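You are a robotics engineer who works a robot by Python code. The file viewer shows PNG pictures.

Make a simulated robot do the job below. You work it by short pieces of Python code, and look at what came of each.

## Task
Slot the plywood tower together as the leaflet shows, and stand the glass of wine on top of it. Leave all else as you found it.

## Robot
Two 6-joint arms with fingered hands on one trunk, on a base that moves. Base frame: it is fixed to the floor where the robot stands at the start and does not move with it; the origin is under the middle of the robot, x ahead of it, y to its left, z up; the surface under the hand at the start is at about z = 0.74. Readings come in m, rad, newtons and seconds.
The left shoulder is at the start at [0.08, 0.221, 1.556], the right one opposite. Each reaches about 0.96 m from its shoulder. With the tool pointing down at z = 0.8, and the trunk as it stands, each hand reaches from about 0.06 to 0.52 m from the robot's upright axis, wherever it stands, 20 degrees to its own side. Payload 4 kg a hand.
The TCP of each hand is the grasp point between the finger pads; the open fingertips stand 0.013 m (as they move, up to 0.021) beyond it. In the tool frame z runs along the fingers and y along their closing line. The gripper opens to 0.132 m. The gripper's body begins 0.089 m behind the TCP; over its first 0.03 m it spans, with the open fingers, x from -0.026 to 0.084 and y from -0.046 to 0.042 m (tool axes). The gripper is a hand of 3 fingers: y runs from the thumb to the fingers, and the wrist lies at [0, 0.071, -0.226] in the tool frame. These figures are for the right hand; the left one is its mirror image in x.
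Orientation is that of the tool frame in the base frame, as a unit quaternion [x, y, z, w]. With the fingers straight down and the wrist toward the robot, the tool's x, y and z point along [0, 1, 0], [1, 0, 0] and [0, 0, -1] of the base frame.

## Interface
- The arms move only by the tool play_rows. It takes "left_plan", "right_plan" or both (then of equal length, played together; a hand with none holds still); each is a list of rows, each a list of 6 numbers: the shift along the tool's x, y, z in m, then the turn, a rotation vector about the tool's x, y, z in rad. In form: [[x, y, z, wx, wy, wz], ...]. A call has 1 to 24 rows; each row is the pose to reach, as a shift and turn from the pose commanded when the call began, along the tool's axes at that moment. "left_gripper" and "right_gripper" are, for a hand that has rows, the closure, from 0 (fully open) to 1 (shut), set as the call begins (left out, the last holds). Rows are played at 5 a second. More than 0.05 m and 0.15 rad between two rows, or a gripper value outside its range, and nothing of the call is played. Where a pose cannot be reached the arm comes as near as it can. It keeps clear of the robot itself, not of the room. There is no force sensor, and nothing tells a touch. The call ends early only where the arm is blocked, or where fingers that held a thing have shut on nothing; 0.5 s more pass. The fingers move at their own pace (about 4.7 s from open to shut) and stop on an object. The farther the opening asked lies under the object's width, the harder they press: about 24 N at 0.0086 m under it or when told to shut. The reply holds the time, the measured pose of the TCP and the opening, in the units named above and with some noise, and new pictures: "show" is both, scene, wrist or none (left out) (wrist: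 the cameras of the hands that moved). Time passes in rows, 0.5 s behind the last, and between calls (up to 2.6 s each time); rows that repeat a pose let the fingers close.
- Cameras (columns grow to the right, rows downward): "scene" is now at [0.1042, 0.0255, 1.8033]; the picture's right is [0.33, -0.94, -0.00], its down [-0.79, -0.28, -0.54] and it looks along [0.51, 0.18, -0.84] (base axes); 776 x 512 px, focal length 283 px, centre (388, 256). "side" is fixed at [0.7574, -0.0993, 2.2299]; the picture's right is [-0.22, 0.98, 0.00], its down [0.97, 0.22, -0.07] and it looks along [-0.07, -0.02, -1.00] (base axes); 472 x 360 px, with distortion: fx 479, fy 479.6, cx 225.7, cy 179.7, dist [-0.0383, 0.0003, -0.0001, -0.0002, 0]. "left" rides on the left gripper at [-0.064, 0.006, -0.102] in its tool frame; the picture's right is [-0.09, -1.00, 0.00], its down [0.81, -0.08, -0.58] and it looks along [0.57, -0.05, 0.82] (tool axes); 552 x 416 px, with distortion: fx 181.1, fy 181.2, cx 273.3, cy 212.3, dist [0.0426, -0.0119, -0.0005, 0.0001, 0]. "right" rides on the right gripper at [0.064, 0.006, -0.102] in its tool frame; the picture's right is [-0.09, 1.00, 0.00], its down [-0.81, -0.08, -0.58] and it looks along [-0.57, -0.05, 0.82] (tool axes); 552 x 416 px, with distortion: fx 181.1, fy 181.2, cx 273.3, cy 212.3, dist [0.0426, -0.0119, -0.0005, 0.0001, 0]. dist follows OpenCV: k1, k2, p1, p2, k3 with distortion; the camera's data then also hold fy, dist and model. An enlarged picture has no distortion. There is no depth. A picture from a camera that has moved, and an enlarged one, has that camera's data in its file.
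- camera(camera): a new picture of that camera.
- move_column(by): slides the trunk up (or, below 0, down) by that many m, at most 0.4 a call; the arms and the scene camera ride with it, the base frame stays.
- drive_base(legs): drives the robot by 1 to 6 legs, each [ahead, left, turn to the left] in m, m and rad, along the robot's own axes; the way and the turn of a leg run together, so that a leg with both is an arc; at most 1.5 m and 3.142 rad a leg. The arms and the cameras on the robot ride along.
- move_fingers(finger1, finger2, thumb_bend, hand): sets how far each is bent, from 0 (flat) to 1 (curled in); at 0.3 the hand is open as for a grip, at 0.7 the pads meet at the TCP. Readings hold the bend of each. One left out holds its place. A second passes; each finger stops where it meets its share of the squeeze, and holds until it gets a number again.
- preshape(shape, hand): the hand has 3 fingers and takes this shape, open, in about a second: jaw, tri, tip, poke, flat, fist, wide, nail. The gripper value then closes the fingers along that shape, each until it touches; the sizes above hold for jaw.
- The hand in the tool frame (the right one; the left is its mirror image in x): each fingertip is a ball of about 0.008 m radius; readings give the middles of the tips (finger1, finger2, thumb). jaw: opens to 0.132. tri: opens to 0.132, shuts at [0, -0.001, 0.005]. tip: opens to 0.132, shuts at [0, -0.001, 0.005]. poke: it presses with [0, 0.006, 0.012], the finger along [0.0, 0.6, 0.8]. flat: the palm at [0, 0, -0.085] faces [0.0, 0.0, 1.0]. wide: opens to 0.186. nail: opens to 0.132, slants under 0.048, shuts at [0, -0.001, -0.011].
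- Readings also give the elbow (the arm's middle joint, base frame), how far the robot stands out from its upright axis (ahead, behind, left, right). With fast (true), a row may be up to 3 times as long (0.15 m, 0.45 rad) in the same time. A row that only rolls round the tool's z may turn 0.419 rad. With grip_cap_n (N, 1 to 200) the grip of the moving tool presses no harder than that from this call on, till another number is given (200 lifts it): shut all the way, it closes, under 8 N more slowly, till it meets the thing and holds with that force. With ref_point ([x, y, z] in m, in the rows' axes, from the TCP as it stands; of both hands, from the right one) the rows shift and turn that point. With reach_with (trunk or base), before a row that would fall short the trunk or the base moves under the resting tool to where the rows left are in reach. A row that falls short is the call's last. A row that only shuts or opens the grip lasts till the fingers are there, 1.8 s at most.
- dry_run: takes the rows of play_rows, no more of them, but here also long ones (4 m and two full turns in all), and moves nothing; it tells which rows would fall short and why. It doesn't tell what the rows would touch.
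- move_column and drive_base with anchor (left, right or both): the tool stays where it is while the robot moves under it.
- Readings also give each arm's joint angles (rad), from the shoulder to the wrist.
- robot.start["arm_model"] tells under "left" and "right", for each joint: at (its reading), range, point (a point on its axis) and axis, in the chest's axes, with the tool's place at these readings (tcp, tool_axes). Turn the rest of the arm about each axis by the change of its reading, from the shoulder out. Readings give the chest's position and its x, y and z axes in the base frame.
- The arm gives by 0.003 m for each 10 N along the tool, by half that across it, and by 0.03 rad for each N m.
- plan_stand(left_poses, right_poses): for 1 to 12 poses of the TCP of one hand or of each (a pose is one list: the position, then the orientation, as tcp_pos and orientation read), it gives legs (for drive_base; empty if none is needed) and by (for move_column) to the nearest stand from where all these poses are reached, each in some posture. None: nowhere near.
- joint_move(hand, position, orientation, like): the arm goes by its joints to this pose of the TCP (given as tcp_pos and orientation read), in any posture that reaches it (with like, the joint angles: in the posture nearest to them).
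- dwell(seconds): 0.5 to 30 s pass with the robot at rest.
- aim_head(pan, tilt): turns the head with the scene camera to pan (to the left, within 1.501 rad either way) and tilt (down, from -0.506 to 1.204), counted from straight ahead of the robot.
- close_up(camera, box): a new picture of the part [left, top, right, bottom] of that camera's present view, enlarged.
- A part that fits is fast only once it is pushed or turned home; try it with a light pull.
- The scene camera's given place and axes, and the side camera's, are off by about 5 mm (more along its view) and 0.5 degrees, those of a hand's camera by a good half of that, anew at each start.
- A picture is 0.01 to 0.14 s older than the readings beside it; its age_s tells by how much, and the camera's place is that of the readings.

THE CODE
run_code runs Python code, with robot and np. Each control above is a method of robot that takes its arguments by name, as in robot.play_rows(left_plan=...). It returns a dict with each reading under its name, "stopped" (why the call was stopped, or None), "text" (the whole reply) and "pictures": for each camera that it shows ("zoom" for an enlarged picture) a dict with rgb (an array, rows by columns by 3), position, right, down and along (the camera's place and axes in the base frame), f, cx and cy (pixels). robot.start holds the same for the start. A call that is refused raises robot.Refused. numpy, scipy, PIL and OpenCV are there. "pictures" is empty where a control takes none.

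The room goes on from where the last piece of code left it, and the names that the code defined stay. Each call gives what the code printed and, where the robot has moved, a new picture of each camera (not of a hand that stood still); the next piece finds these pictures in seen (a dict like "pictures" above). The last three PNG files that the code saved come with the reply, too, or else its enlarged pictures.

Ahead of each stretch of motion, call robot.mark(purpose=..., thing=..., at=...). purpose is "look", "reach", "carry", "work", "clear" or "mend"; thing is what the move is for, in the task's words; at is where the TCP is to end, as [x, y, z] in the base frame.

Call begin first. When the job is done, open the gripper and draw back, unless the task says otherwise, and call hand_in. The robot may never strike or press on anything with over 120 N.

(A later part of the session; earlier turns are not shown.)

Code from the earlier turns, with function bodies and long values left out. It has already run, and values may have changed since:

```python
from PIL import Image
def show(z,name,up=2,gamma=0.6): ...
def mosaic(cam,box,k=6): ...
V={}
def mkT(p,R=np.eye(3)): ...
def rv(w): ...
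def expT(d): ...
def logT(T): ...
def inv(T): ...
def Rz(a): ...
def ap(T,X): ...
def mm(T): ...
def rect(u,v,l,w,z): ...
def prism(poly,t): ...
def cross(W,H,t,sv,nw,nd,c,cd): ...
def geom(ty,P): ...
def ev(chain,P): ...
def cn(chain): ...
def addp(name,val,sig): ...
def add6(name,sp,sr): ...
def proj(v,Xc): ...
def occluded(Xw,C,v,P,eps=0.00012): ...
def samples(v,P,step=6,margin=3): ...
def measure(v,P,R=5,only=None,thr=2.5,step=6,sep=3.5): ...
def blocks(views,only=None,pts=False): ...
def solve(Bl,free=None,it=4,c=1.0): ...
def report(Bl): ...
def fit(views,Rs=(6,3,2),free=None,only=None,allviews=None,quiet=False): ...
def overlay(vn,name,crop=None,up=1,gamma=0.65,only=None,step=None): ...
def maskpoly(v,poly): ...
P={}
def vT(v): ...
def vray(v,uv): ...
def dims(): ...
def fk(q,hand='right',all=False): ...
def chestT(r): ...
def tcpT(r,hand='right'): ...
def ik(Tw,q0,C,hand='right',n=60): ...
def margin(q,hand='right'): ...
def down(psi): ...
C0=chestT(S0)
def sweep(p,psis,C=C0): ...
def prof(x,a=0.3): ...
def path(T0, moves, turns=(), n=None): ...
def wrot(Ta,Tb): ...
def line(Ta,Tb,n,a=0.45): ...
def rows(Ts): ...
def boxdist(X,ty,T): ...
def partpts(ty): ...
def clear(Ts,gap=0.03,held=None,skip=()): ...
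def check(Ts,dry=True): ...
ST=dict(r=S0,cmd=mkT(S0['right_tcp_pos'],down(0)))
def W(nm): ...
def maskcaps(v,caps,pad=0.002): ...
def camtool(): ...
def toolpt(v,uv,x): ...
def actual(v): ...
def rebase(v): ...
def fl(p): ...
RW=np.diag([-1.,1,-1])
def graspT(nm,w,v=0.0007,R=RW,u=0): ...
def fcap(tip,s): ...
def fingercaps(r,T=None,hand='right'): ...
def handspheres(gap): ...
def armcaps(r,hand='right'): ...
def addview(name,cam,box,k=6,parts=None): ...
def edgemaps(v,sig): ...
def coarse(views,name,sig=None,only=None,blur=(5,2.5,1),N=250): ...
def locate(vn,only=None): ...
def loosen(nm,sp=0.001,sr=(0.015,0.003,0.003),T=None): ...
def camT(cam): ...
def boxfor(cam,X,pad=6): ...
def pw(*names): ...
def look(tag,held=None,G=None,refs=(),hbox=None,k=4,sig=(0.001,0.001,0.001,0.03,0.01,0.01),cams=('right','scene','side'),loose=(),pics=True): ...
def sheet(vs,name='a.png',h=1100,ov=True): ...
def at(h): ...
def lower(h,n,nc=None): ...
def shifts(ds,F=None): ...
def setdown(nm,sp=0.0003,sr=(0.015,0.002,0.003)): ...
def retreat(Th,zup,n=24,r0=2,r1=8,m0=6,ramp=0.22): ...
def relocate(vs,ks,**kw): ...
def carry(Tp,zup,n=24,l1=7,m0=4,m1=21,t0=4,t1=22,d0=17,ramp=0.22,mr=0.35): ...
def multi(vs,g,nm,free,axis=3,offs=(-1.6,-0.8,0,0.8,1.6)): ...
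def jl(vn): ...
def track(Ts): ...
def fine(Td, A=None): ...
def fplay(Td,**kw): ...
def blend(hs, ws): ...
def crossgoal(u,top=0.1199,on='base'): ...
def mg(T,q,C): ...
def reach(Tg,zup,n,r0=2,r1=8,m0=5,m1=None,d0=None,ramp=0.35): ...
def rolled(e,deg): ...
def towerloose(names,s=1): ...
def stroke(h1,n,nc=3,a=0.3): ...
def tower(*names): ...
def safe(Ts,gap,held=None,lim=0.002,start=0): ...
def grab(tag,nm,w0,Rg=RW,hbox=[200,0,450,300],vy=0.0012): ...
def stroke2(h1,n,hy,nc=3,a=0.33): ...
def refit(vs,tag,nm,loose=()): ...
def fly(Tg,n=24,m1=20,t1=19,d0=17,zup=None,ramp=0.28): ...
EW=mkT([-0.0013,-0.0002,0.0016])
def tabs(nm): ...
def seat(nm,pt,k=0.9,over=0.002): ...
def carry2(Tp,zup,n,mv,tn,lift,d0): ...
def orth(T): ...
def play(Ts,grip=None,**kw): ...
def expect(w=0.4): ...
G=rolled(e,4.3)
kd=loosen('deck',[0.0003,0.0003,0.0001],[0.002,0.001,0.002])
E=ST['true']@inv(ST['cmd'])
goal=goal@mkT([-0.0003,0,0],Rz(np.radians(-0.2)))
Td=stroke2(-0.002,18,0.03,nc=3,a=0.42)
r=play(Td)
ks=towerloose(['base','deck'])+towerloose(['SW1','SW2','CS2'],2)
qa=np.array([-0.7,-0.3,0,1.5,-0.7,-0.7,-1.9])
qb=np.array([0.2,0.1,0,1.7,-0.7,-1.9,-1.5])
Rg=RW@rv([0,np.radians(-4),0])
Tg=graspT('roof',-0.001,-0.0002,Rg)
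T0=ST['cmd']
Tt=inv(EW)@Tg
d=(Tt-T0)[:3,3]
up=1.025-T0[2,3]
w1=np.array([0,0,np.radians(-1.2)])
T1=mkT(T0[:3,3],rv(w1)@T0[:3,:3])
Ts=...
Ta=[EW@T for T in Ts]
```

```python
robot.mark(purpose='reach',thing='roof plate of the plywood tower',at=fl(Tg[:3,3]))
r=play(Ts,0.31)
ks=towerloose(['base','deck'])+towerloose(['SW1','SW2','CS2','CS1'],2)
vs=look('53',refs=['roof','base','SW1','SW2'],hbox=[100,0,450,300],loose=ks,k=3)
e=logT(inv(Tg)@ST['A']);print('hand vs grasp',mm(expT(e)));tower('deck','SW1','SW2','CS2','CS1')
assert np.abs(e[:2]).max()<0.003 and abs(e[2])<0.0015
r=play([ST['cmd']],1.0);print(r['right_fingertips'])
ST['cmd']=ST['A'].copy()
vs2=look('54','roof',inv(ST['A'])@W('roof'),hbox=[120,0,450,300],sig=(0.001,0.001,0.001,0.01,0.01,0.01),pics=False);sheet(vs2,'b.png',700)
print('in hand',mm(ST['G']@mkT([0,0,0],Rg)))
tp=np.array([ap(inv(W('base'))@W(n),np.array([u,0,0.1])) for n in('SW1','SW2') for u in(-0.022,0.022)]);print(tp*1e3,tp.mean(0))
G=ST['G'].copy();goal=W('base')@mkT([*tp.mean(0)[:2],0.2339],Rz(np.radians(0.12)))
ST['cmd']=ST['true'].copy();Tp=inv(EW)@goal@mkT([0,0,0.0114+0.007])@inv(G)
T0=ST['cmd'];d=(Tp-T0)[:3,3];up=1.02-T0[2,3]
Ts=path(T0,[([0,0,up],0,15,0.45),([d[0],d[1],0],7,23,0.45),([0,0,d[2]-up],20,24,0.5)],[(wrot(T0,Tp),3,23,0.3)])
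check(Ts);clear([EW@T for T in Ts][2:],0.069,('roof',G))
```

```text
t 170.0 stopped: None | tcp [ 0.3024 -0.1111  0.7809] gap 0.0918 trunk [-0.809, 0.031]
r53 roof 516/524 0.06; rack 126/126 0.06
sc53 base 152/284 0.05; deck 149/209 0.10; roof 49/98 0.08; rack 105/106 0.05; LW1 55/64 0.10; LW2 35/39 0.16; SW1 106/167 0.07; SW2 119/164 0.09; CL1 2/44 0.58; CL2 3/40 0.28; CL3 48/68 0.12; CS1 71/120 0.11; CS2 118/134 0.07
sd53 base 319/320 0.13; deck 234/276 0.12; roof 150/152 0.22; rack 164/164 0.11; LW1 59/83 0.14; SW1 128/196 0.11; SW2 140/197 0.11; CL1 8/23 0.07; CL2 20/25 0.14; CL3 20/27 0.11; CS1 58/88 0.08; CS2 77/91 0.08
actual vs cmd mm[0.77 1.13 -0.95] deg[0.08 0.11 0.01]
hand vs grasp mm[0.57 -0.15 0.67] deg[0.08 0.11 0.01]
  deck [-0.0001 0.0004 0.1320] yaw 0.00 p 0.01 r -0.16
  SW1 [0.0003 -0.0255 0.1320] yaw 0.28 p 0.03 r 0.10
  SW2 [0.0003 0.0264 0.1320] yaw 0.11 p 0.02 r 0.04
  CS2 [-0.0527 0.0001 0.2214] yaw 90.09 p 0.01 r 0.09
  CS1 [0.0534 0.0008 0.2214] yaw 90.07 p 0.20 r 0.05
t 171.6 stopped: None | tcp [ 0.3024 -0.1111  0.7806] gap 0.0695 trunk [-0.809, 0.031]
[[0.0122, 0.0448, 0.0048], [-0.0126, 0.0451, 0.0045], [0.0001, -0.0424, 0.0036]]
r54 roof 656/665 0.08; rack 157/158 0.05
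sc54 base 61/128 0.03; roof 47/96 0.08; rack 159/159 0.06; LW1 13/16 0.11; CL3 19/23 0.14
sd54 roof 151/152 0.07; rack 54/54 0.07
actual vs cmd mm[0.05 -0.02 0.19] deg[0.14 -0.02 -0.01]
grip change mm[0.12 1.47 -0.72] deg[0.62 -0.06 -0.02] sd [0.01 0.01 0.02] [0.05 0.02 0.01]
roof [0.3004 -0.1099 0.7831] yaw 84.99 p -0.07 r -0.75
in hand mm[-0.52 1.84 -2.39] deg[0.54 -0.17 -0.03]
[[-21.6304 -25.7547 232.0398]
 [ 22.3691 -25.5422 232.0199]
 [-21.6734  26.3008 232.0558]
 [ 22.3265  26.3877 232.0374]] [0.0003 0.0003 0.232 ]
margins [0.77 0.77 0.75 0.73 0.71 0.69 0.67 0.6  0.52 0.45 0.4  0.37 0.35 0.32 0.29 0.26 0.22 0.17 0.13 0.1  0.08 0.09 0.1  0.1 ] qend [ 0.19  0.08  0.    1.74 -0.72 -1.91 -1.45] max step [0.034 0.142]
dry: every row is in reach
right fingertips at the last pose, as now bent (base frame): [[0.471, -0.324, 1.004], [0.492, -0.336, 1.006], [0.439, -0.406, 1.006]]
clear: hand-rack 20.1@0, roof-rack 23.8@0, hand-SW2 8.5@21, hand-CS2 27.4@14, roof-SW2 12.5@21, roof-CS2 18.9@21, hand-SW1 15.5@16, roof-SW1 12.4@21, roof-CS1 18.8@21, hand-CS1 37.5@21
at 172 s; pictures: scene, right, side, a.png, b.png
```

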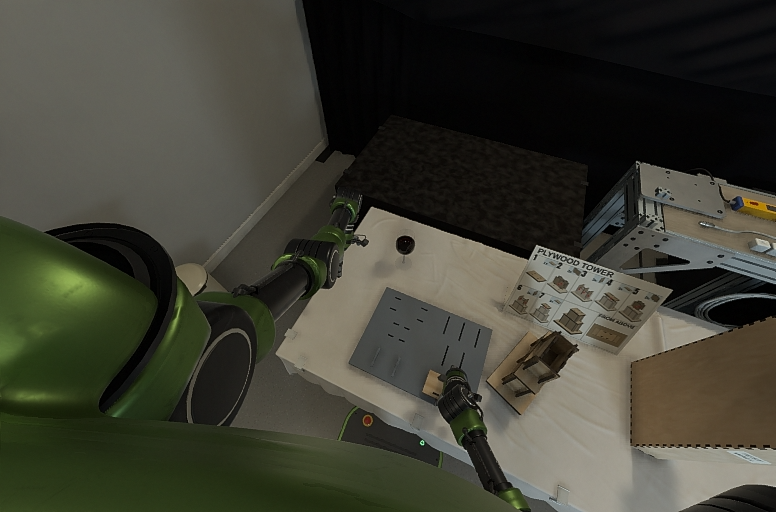

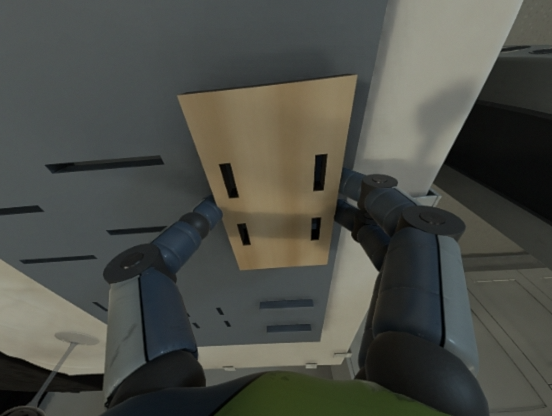

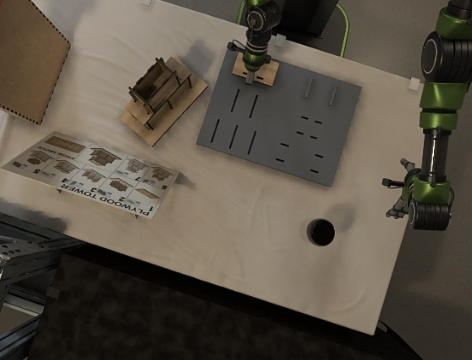

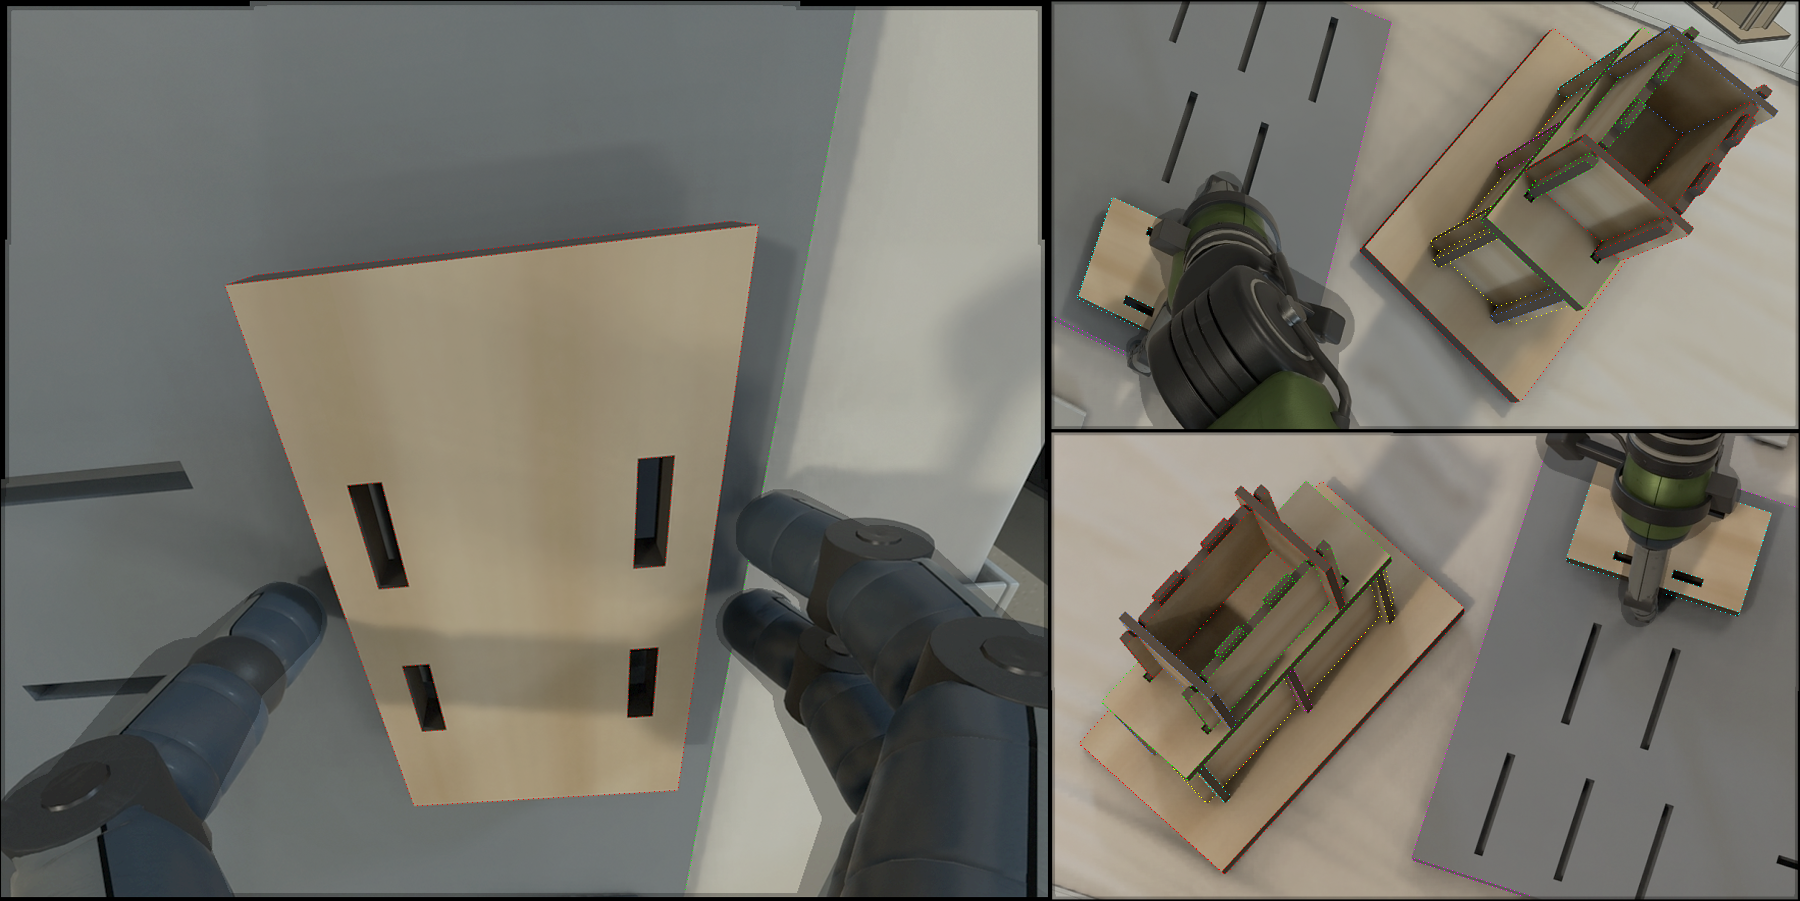

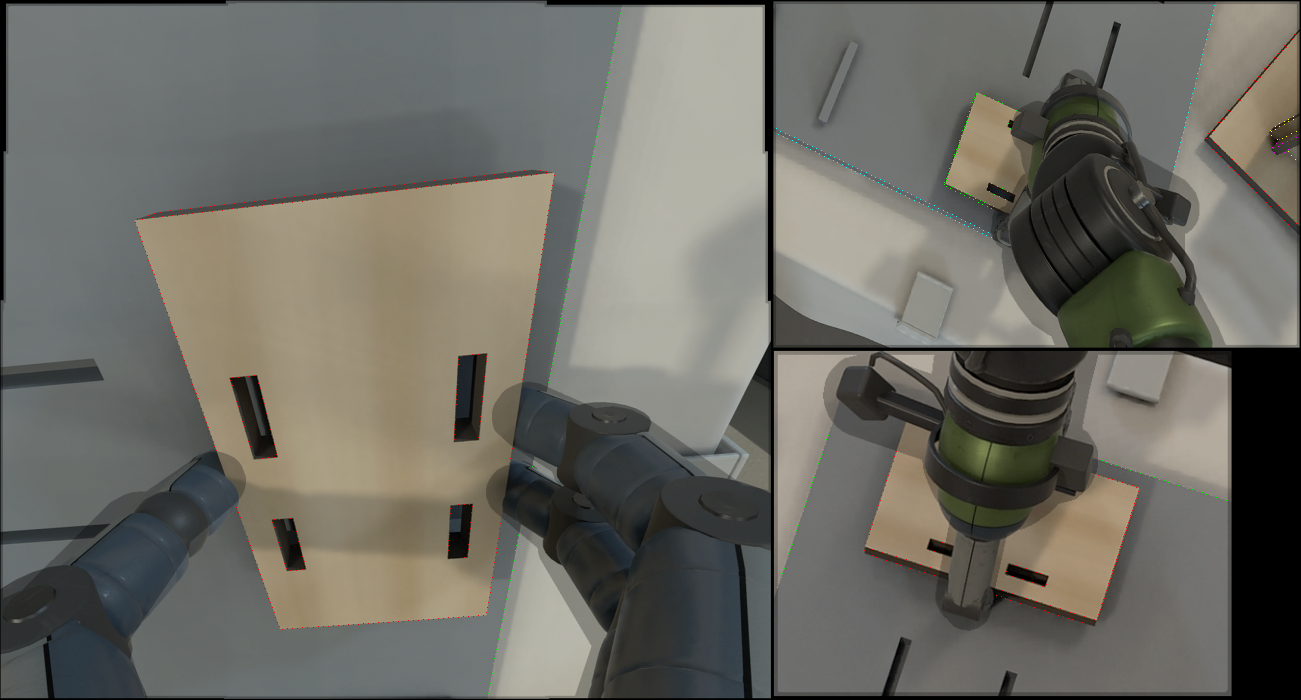

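```python
import time
print(len(Ts)); 
for i in (0,3,7,11,15,19,23): print(i, np.round(Ts[i][:3,3],4))
print(mm(inv(goal)@EW@Ts[-1]@G))
print(check(Ts,True))
import inspect
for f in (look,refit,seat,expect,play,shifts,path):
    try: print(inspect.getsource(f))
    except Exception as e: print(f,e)
```

```text
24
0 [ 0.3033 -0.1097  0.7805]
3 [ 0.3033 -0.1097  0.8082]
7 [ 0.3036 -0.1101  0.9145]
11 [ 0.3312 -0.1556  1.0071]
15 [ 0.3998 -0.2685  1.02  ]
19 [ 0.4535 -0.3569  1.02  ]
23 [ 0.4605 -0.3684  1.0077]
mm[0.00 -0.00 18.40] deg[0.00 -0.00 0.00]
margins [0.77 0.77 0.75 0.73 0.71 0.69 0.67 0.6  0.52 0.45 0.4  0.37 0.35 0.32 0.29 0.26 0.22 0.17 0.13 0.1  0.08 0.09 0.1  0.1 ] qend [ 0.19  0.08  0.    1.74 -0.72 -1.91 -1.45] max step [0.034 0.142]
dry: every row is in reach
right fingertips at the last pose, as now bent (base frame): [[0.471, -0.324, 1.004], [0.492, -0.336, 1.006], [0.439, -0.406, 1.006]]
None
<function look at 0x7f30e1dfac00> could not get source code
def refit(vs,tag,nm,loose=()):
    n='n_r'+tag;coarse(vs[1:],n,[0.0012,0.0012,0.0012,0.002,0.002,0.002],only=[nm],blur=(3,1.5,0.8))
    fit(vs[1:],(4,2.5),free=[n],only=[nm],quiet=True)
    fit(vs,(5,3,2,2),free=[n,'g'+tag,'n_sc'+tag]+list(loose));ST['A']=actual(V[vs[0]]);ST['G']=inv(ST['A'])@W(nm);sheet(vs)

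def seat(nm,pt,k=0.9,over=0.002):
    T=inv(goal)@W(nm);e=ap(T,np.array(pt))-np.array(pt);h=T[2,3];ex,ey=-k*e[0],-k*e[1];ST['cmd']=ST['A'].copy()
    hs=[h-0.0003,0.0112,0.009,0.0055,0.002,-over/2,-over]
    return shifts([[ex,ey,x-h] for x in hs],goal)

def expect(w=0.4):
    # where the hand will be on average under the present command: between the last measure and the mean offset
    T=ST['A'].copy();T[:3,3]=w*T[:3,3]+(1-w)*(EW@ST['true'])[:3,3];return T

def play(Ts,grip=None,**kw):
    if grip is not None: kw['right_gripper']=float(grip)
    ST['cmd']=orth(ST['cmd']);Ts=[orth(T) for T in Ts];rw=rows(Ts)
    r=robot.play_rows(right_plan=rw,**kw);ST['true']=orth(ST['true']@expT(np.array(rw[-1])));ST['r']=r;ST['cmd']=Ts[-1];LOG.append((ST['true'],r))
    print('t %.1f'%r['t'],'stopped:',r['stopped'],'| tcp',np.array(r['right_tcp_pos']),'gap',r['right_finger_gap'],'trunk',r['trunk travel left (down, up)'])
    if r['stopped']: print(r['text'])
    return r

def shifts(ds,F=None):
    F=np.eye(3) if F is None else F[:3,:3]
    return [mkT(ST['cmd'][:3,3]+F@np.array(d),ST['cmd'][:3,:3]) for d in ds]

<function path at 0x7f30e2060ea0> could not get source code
at 172 s; pictures: scene, side
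```

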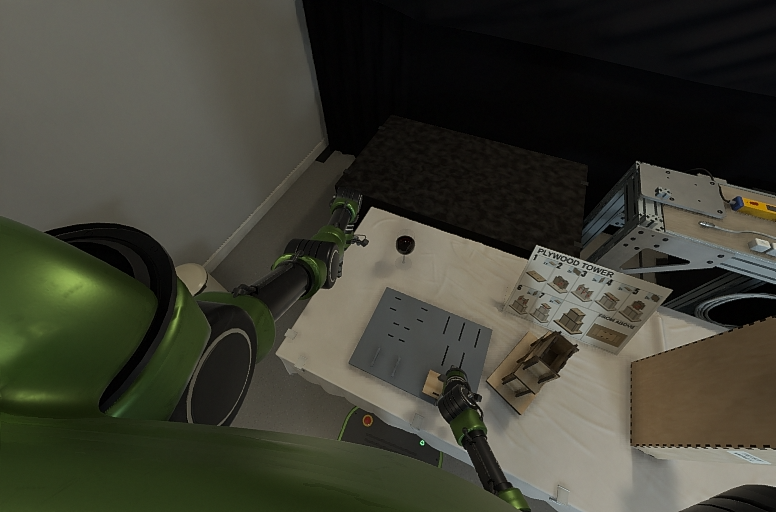

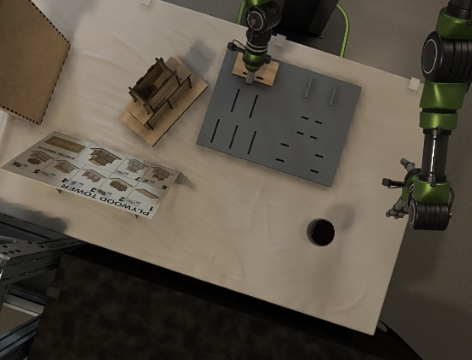

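```python
robot.mark(purpose='carry',thing='roof of the plywood tower',at=fl((goal@inv(G))[:3,3]))
r=play(Ts)
vs=look('55','roof',G,refs=['base','SW1','SW2'],hbox=[120,0,552,300],sig=(0.0015,0.0015,0.001,0.02,0.02,0.02),pics=False)
refit(vs,'55','roof')
print('roof vs goal',mm(inv(goal)@W('roof')),' in hand',mm(inv(G)@ST['G']),' A vs cmd',np.round((ST['A'][:3,3]-ST['true'][:3,3])*1000,2))
```

```text
t 176.7 stopped: None | tcp [ 0.4583 -0.3696  1.0102] gap 0.0695 trunk [-0.809, 0.031]
r55 base 145/146 0.17; deck 143/166 0.27; roof 644/664 0.12; rack 293/297 0.11; SW1 31/41 0.26; SW2 33/37 0.16
sc55 base 109/240 0.03; deck 113/140 0.10; roof 45/59 0.09; rack 103/103 0.06; LW1 55/64 0.09; LW2 21/25 0.12; SW2 50/57 0.10; CL1 3/34 0.39; CL2 3/40 0.55; CL3 49/60 0.13; CS2 37/57 0.14
sd55 base 300/301 0.09; deck 189/227 0.28; roof 63/120 0.20; rack 92/92 0.17; LW1 57/83 0.14; SW2 36/56 0.42; CL1 8/23 0.13; CL2 21/25 0.09; CL3 22/27 0.10; CS1 14/24 0.13
actual vs cmd mm[1.45 -1.35 -2.32] deg[0.10 -0.06 0.03]
grip change mm[-0.01 0.02 0.00] deg[0.04 0.05 0.01] sd [0.01 0.01 0.02] [0.05 0.02 0.01]
roof [0.4596 -0.3674 1.0124] yaw -28.92 p -0.04 r -0.16
r55 base 145/146 0.17; deck 143/166 0.27; roof 644/664 0.12; rack 293/297 0.11; SW1 31/41 0.26; SW2 33/37 0.16
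sc55 base 109/240 0.03; deck 113/140 0.10; roof 45/59 0.09; rack 103/103 0.06; LW1 55/64 0.09; LW2 21/25 0.12; SW2 50/57 0.10; CL1 3/34 0.39; CL2 3/40 0.55; CL3 49/60 0.13; CS2 37/57 0.14
sd55 base 300/301 0.09; deck 189/227 0.28; roof 63/120 0.20; rack 92/92 0.17; LW1 57/83 0.14; SW2 36/56 0.42; CL1 8/23 0.13; CL2 21/25 0.09; CL3 22/27 0.10; CS1 14/24 0.13
roof vs goal mm[-0.55 -0.54 19.00] deg[-0.14 -0.01 -0.05]  in hand mm[0.01 0.02 -0.00] deg[-0.04 0.05 -0.01]  A vs cmd [-2.07 -0.43  2.2 ]
at 177 s; pictures: scene, right, side, a.png
```

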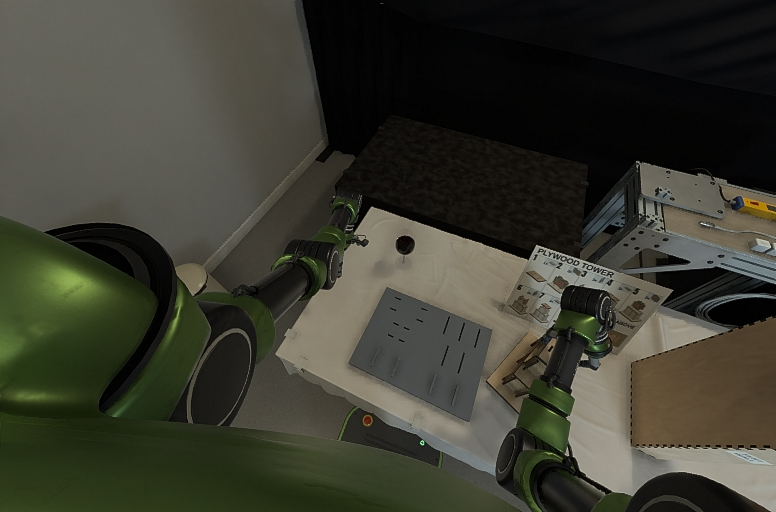

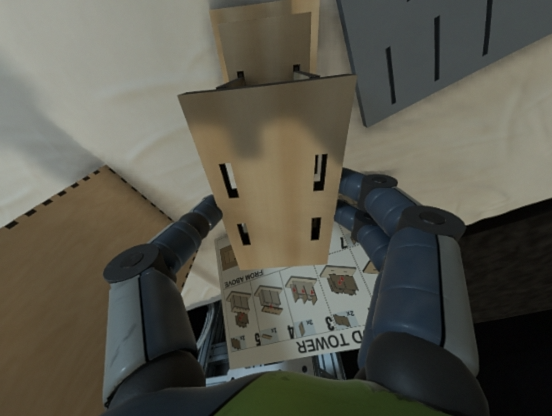

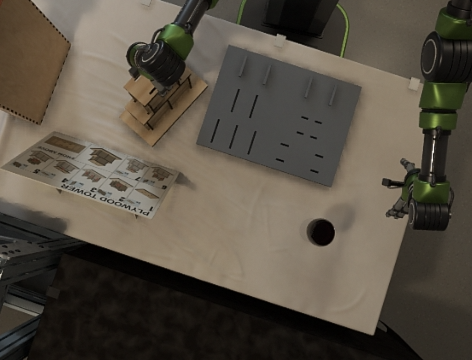

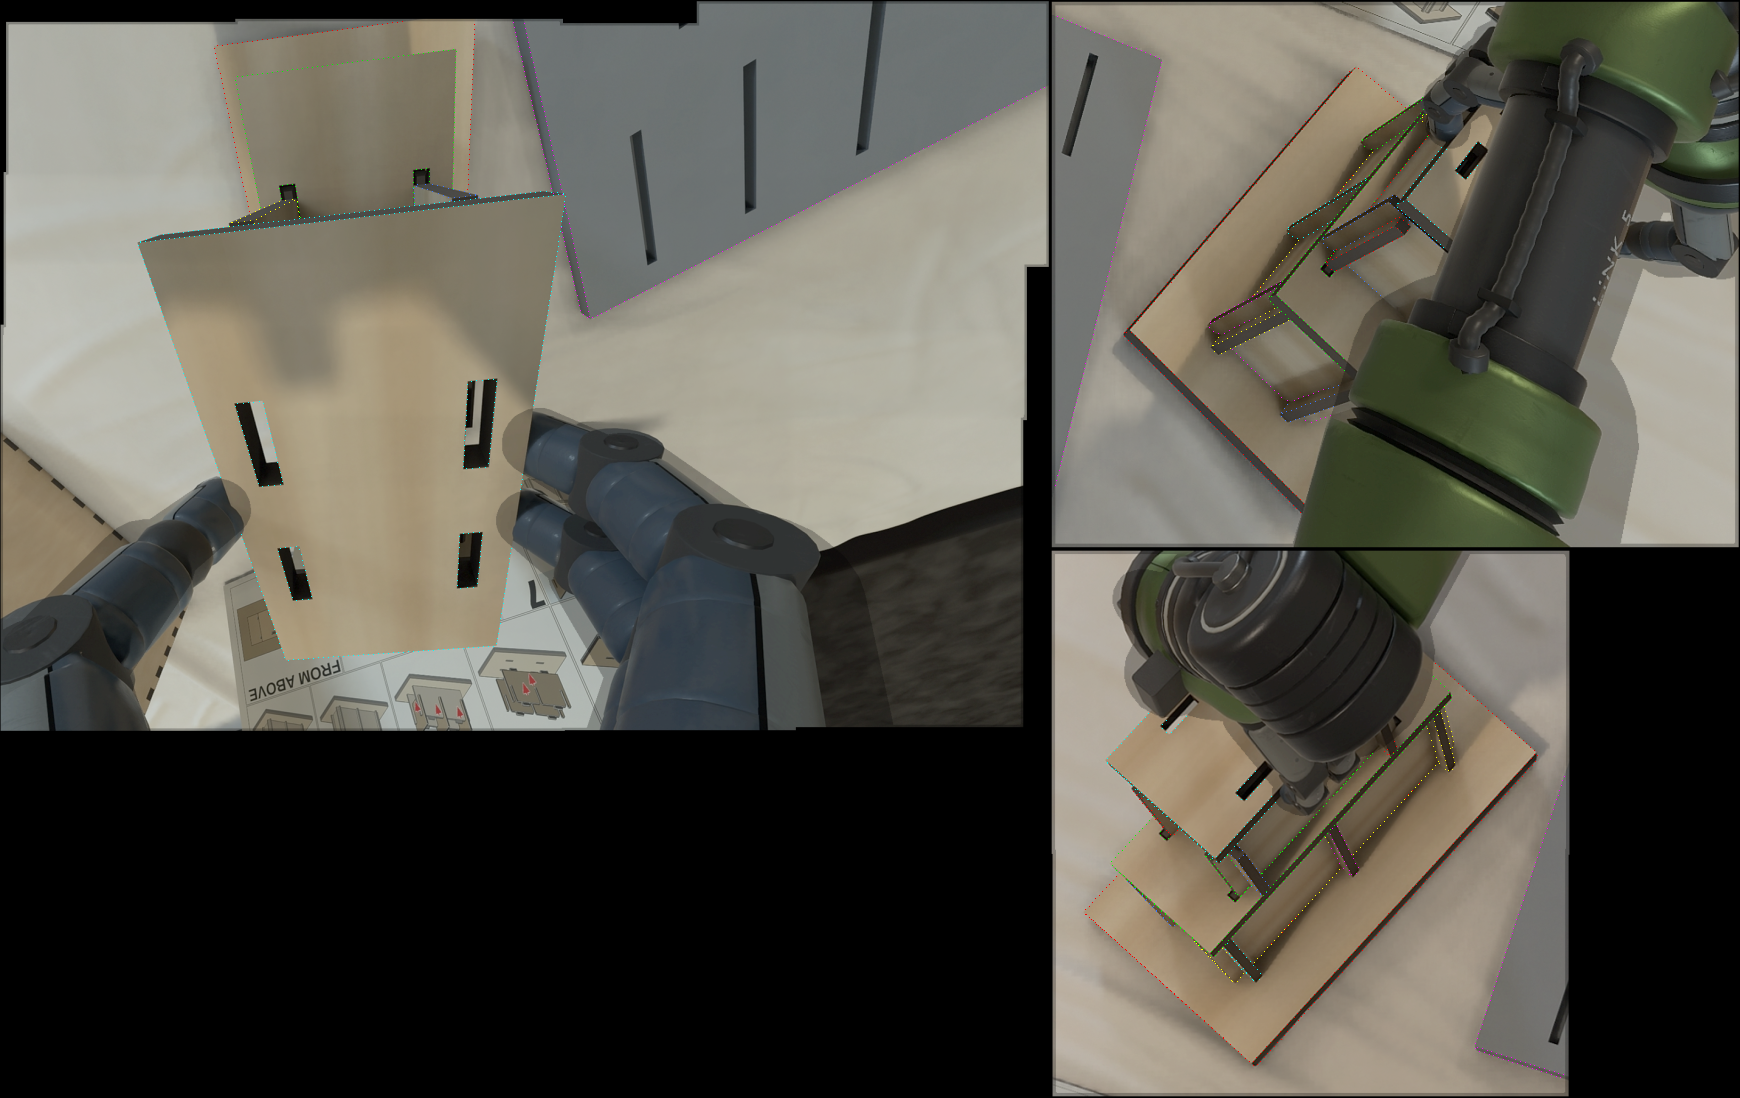

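```python
G=ST['G'].copy()
ST['cmd']=expect(0.4)
Tr=inv(goal)@ST['cmd']@G;e=ap(Tr,np.array([0,0,-0.012]))-np.array([0,0,-0.012]);print(e*1000)
d=np.array([-e[0],-e[1],0.0124-e[2]])
Ts=shifts([d*0.6,d],goal)
r=play(Ts)
vs=look('56','roof',G,refs=['base','SW1','SW2'],hbox=[120,0,552,300],sig=(0.0005,0.0005,0.0005,0.01,0.01,0.01),pics=False)
refit(vs,'56','roof')
print('roof vs goal',mm(inv(goal)@W('roof')),' in hand',mm(inv(G)@ST['G']),' A vs cmd',np.round((ST['A'][:3,3]-ST['true'][:3,3])*1000,2))
```

```text
[-0.2142 -0.2294 18.6351]
t 177.6 stopped: None | tcp [ 0.4589 -0.3693  1.0036] gap 0.0695 trunk [-0.809, 0.031]
r56 base 136/137 0.18; deck 146/172 0.20; roof 650/664 0.11; rack 296/299 0.10; SW1 34/45 0.24; SW2 35/39 0.15
sc56 base 108/240 0.04; deck 110/134 0.09; roof 56/58 0.10; rack 104/104 0.06; LW1 56/64 0.10; LW2 19/24 0.10; SW2 51/56 0.11; CL1 3/32 0.63; CL2 3/40 0.49; CL3 47/59 0.13; CS2 37/45 0.14
sd56 base 300/301 0.09; deck 185/224 0.20; roof 59/119 0.12; rack 92/92 0.18; LW1 58/83 0.13; SW2 24/43 0.28; CL1 8/23 0.13; CL2 21/25 0.09; CL3 22/27 0.12; CS1 13/22 0.19
actual vs cmd mm[0.12 -0.48 0.18] deg[-0.01 0.01 -0.05]
grip change mm[-0.00 0.00 0.00] deg[-0.00 0.00 -0.01] sd [0.01 0.01 0.02] [0.05 0.02 0.01]
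roof [0.4601 -0.3676 1.0056] yaw -28.87 p -0.03 r -0.15
r56 base 136/137 0.18; deck 146/172 0.20; roof 650/664 0.11; rack 296/299 0.10; SW1 34/45 0.24; SW2 35/39 0.15
sc56 base 108/240 0.04; deck 110/134 0.09; roof 56/58 0.10; rack 104/104 0.06; LW1 56/64 0.10; LW2 19/24 0.10; SW2 51/56 0.11; CL1 3/32 0.63; CL2 3/40 0.49; CL3 47/59 0.13; CS2 37/45 0.14
sd56 base 300/301 0.09; deck 185/224 0.20; roof 59/119 0.12; rack 92/92 0.18; LW1 58/83 0.13; SW2 24/43 0.28; CL1 8/23 0.13; CL2 21/25 0.09; CL3 22/27 0.12; CS1 13/22 0.19
roof vs goal mm[-0.11 -0.45 12.21] deg[-0.13 -0.00 0.01]  in hand mm[0.00 0.00 -0.00] deg[0.00 0.00 0.01]  A vs cmd [-1.93 -0.67  1.65]
at 178 s; pictures: scene, right, side, a.png
```

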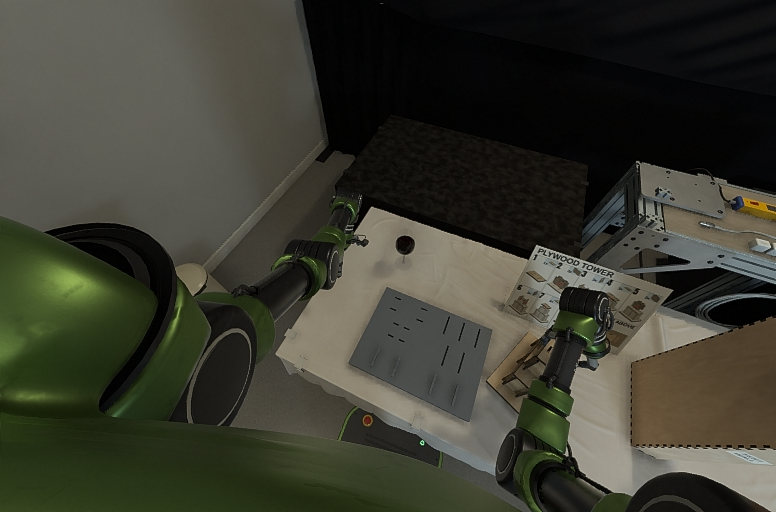

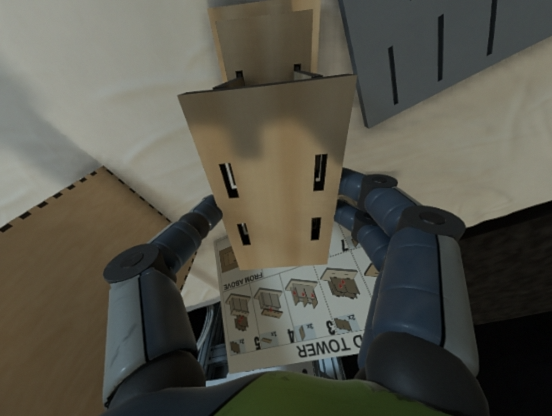

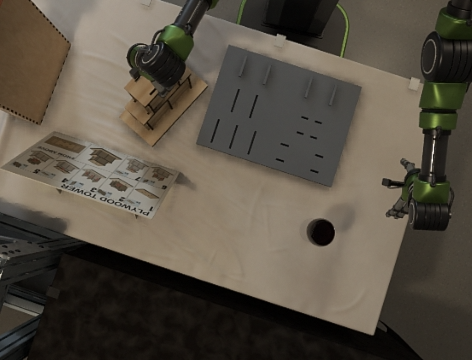

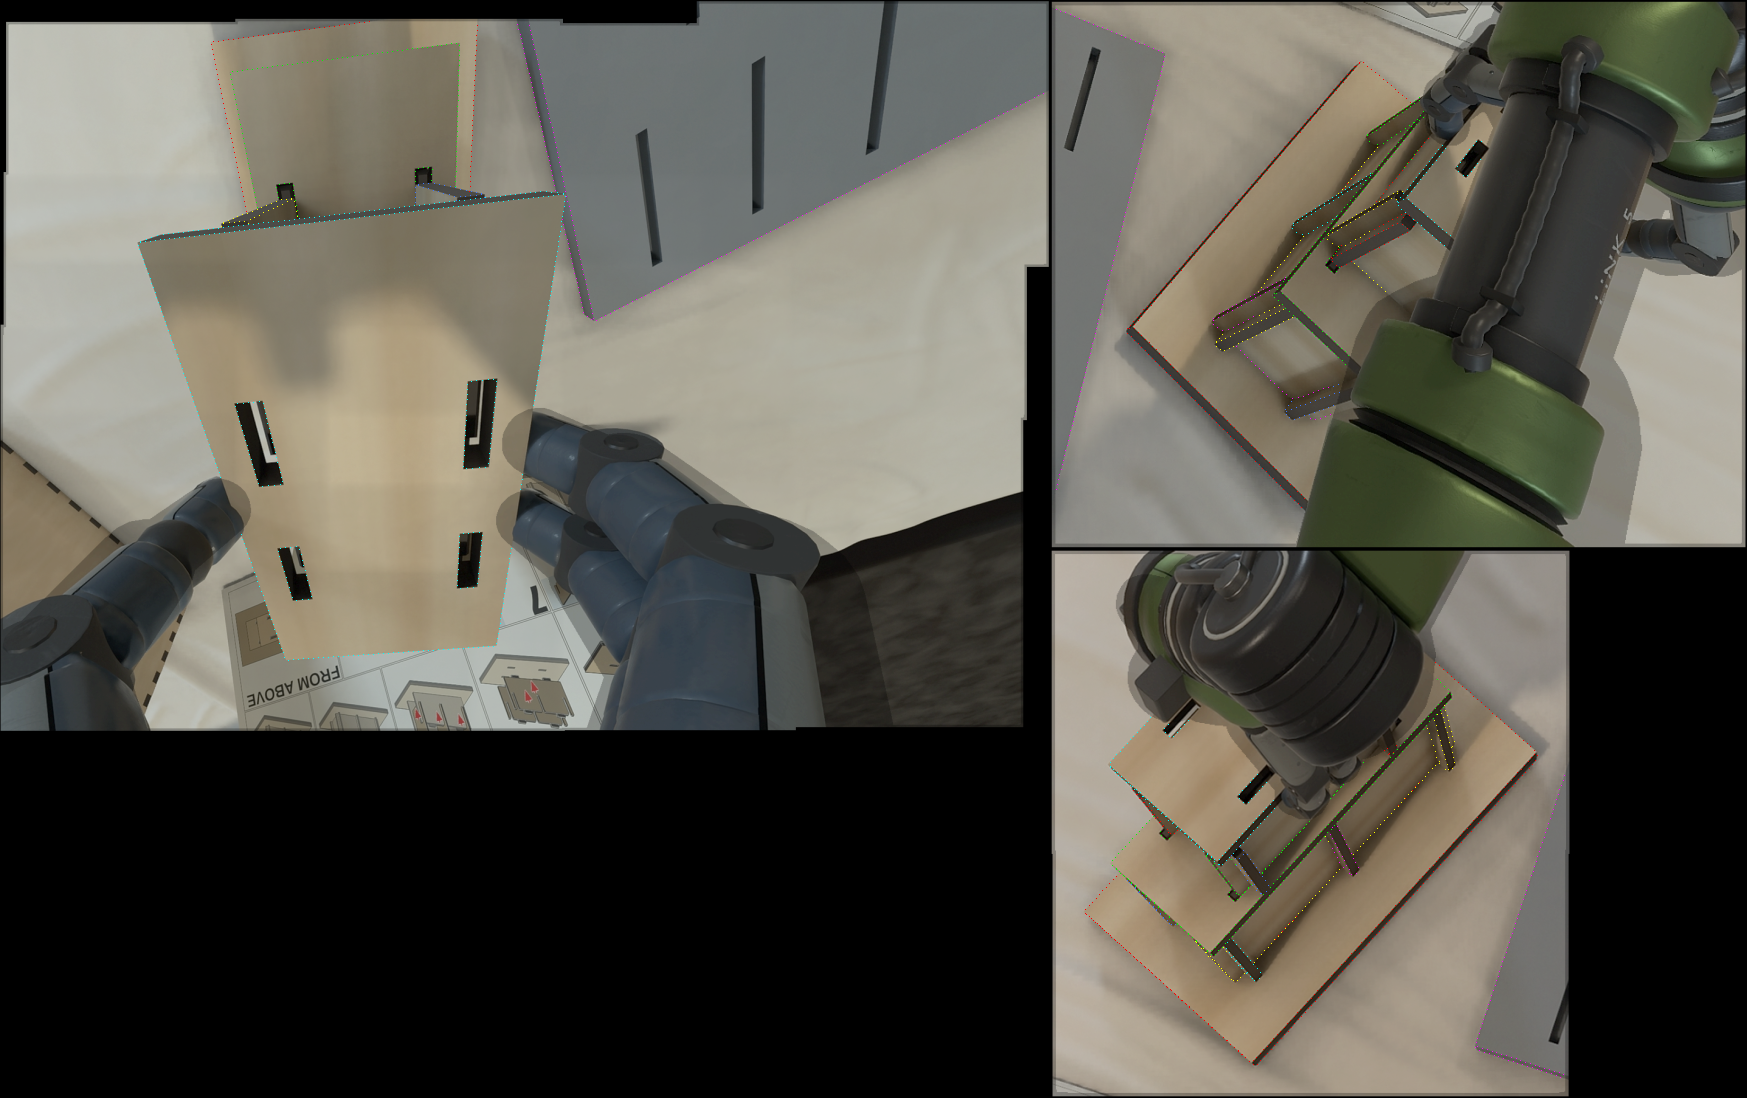

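```python
G=ST['G'].copy()
robot.mark(purpose='work',thing='press the roof onto the tabs of the short walls',at=fl((goal@inv(G))[:3,3]))
r=play(seat('roof',[0,0,-0.012],k=0.6))
vs=look('57','roof',G,refs=['base','SW1','SW2'],hbox=[120,0,552,300],sig=(0.001,0.001,0.001,0.02,0.02,0.02),pics=False)
refit(vs,'57','roof')
print('roof vs goal',mm(inv(goal)@W('roof')),' in hand',mm(inv(G)@ST['G']),' A vs cmd',np.round((ST['A'][:3,3]-ST['true'][:3,3])*1000,2))
```

```text
t 179.2 stopped: None | tcp [ 0.4591 -0.3687  0.9916] gap 0.0693 trunk [-0.809, 0.031]
r57 base 123/123 0.14; deck 162/184 0.13; roof 635/665 0.13; rack 301/304 0.11; SW1 39/51 0.10; SW2 34/44 0.16
sc57 base 106/237 0.03; deck 102/125 0.10; roof 53/60 0.09; rack 107/108 0.05; LW1 54/64 0.09; LW2 16/19 0.12; SW2 43/49 0.12; CL1 3/27 0.68; CL2 3/40 0.43; CL3 46/58 0.12; CS2 34/42 0.10
sd57 base 298/300 0.10; deck 169/207 0.16; roof 61/119 0.09; rack 92/92 0.16; LW1 57/83 0.09; SW2 18/35 0.20; CL1 8/23 0.14; CL2 20/25 0.11; CL3 22/27 0.13; CS1 11/20 0.16
actual vs cmd mm[-0.52 0.35 -1.62] deg[-0.07 -0.05 -0.00]
grip change mm[-0.00 0.03 -0.23] deg[-0.08 0.09 0.00] sd [0.01 0.01 0.02] [0.05 0.02 0.01]
roof [0.4608 -0.3672 0.9933] yaw -28.86 p 0.01 r 0.00
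r57 base 123/123 0.14; deck 162/184 0.13; roof 635/665 0.13; rack 301/304 0.11; SW1 39/51 0.10; SW2 34/44 0.16
sc57 base 106/237 0.03; deck 102/125 0.10; roof 53/60 0.09; rack 107/108 0.05; LW1 54/64 0.09; LW2 16/19 0.12; SW2 43/49 0.12; CL1 3/27 0.68; CL2 3/40 0.43; CL3 46/58 0.12; CS2 34/42 0.10
sd57 base 298/300 0.10; deck 169/207 0.16; roof 61/119 0.09; rack 92/92 0.16; LW1 57/83 0.09; SW2 18/35 0.20; CL1 8/23 0.14; CL2 20/25 0.11; CL3 22/27 0.13; CS1 11/20 0.16
roof vs goal mm[0.35 0.19 -0.11] deg[0.02 0.04 0.02]  in hand mm[-0.01 0.02 0.23] deg[0.08 0.09 0.00]  A vs cmd [-1.41 -0.6   3.31]
at 179 s; pictures: scene, right, side, a.png
```

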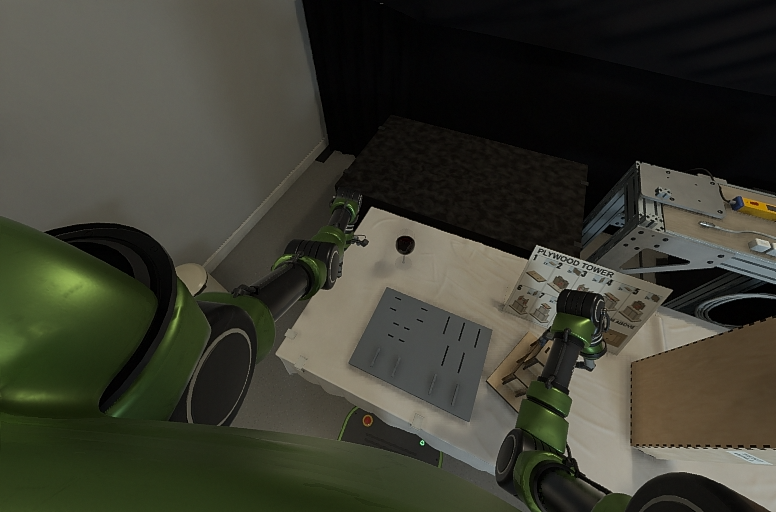

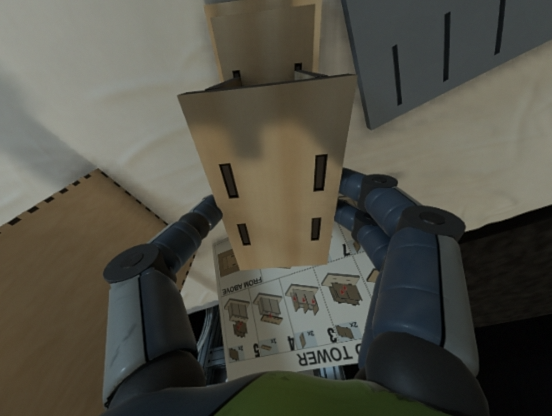

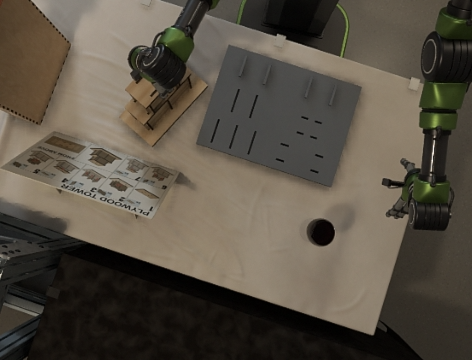

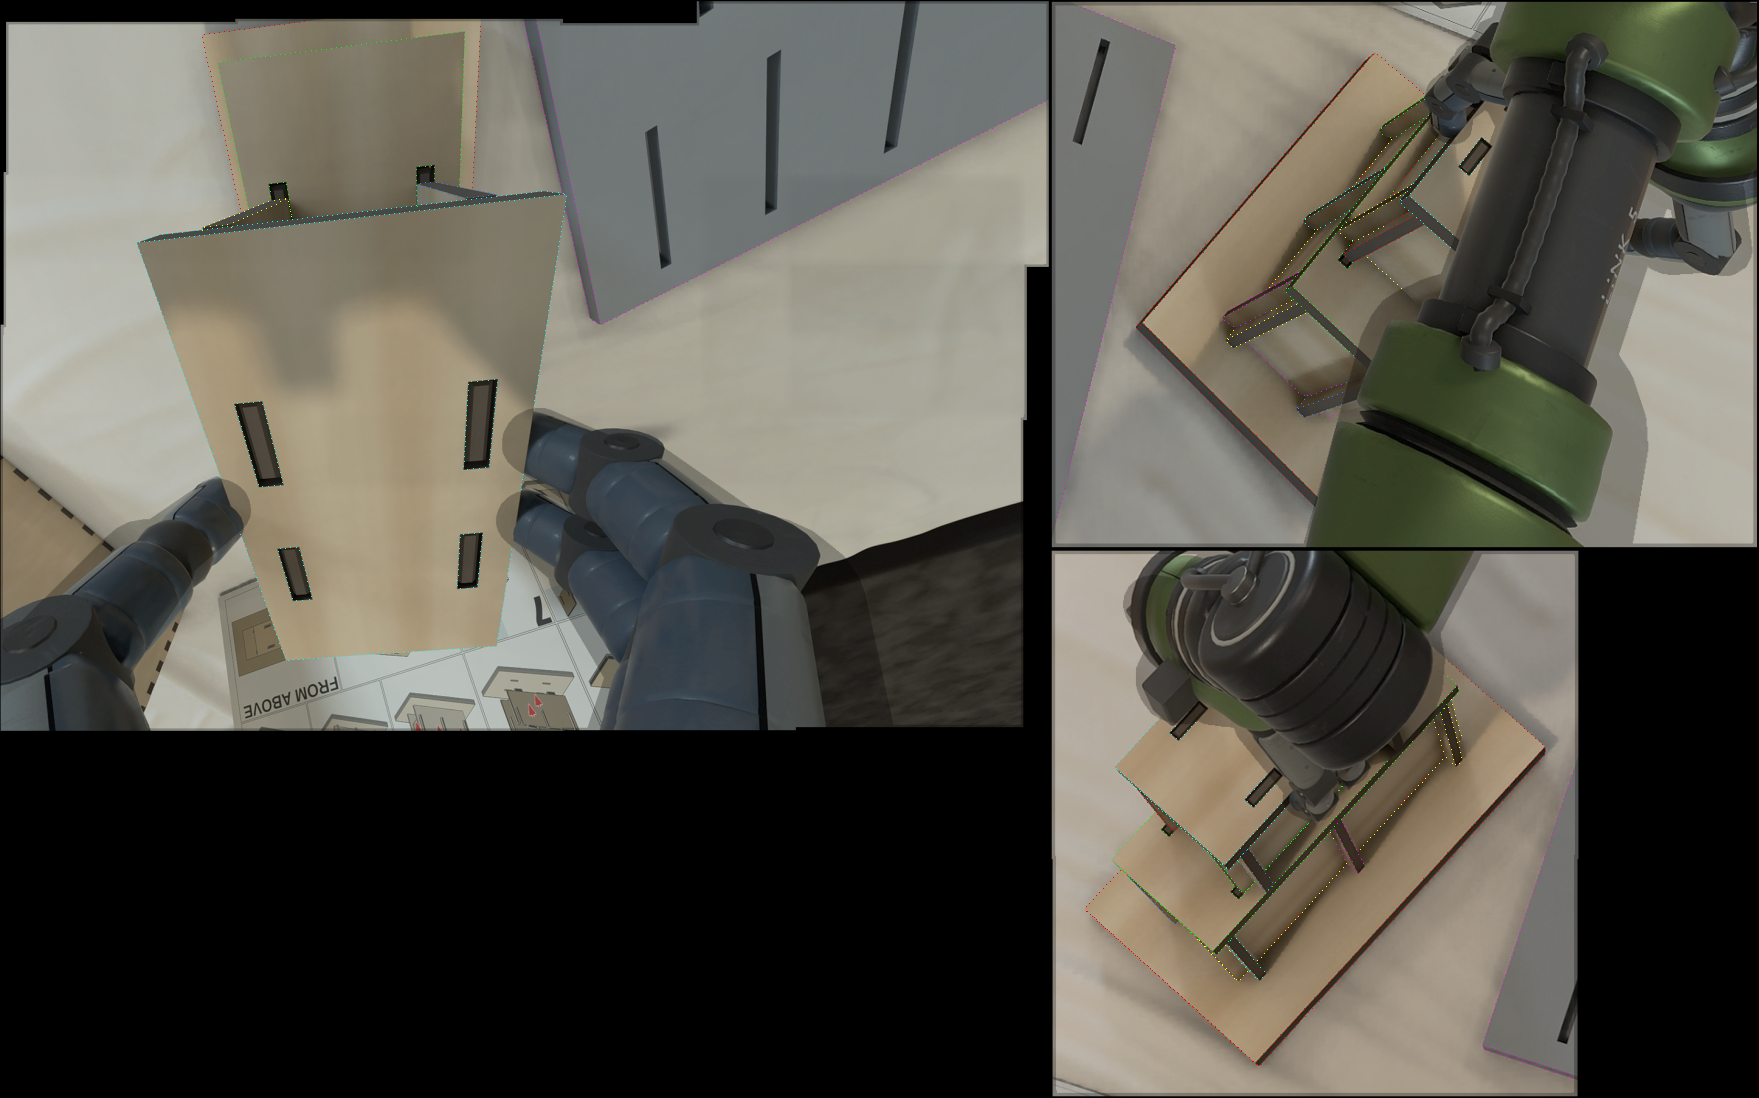

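```python
z=robot.camera('left')['pictures']['left']
Image.fromarray(z['rgb']).resize((1104,832)).save('l.png')
print(z['position'],z['right'],z['down'],z['along'])
print([k for k in V if not k[-1].isdigit() or k[0]=='l' or 'g' in k])
m1=mosaic('scene',[380,225,430,285],6);m2=mosaic('side',[290,205,350,260],6)
show(m1,'b.png',2);show(m2,'c.png',2)
print(V['sc57']['chain'],V['sd57']['chain'])
```

```text
Traceback (most recent call last):
  File "code82", line 2, in <module>
    z=robot.camera('left')['pictures']['left']
      ~~~~~~~~~~~~^^^^^^^^
TypeError: Robot.__getattr__.<locals>.call() takes 0 positional arguments but 1 was given
at 179 s; pictures: none, as the robot has not moved
```

```python
z=robot.camera(camera='left')['pictures']['left']
Image.fromarray(z['rgb']).resize((1104,832)).save('l.png')
print(z['position'],z['right'],z['down'],z['along'])
print([k for k in V if not k[-1].isdigit() or k[0]=='l' or 'g' in k])
m1=mosaic('scene',[380,225,430,285],6);m2=mosaic('side',[290,205,350,260],6)
show(m1,'b.png',2);show(m2,'c.png',2)
print(V['sc57']['chain'],V['sd57']['chain'])
```

```text
[0.5916 0.2813 1.0361] [-0.9958 -0.0918  0.0009] [-0.0747  0.8159  0.5733] [-0.0533  0.5709 -0.8193]
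[]
[array([[ 0.3327, -0.7907,  0.514 ,  0.1025],
       [-0.943 , -0.2786,  0.1818,  0.0246],
       [-0.0005, -0.5452, -0.8383,  1.8035],
       [ 0.    ,  0.    ,  0.    ,  1.    ]]), 'n_sc57', 'scene'] [array([[-0.2218,  0.9726, -0.0698,  0.7574],
       [ 0.9751,  0.2212, -0.0159, -0.0993],
       [-0.    , -0.0716, -0.9974,  2.2299],
       [ 0.    ,  0.    ,  0.    ,  1.    ]]), 'side']
at 179 s; pictures: l.png, b.png, c.png
```

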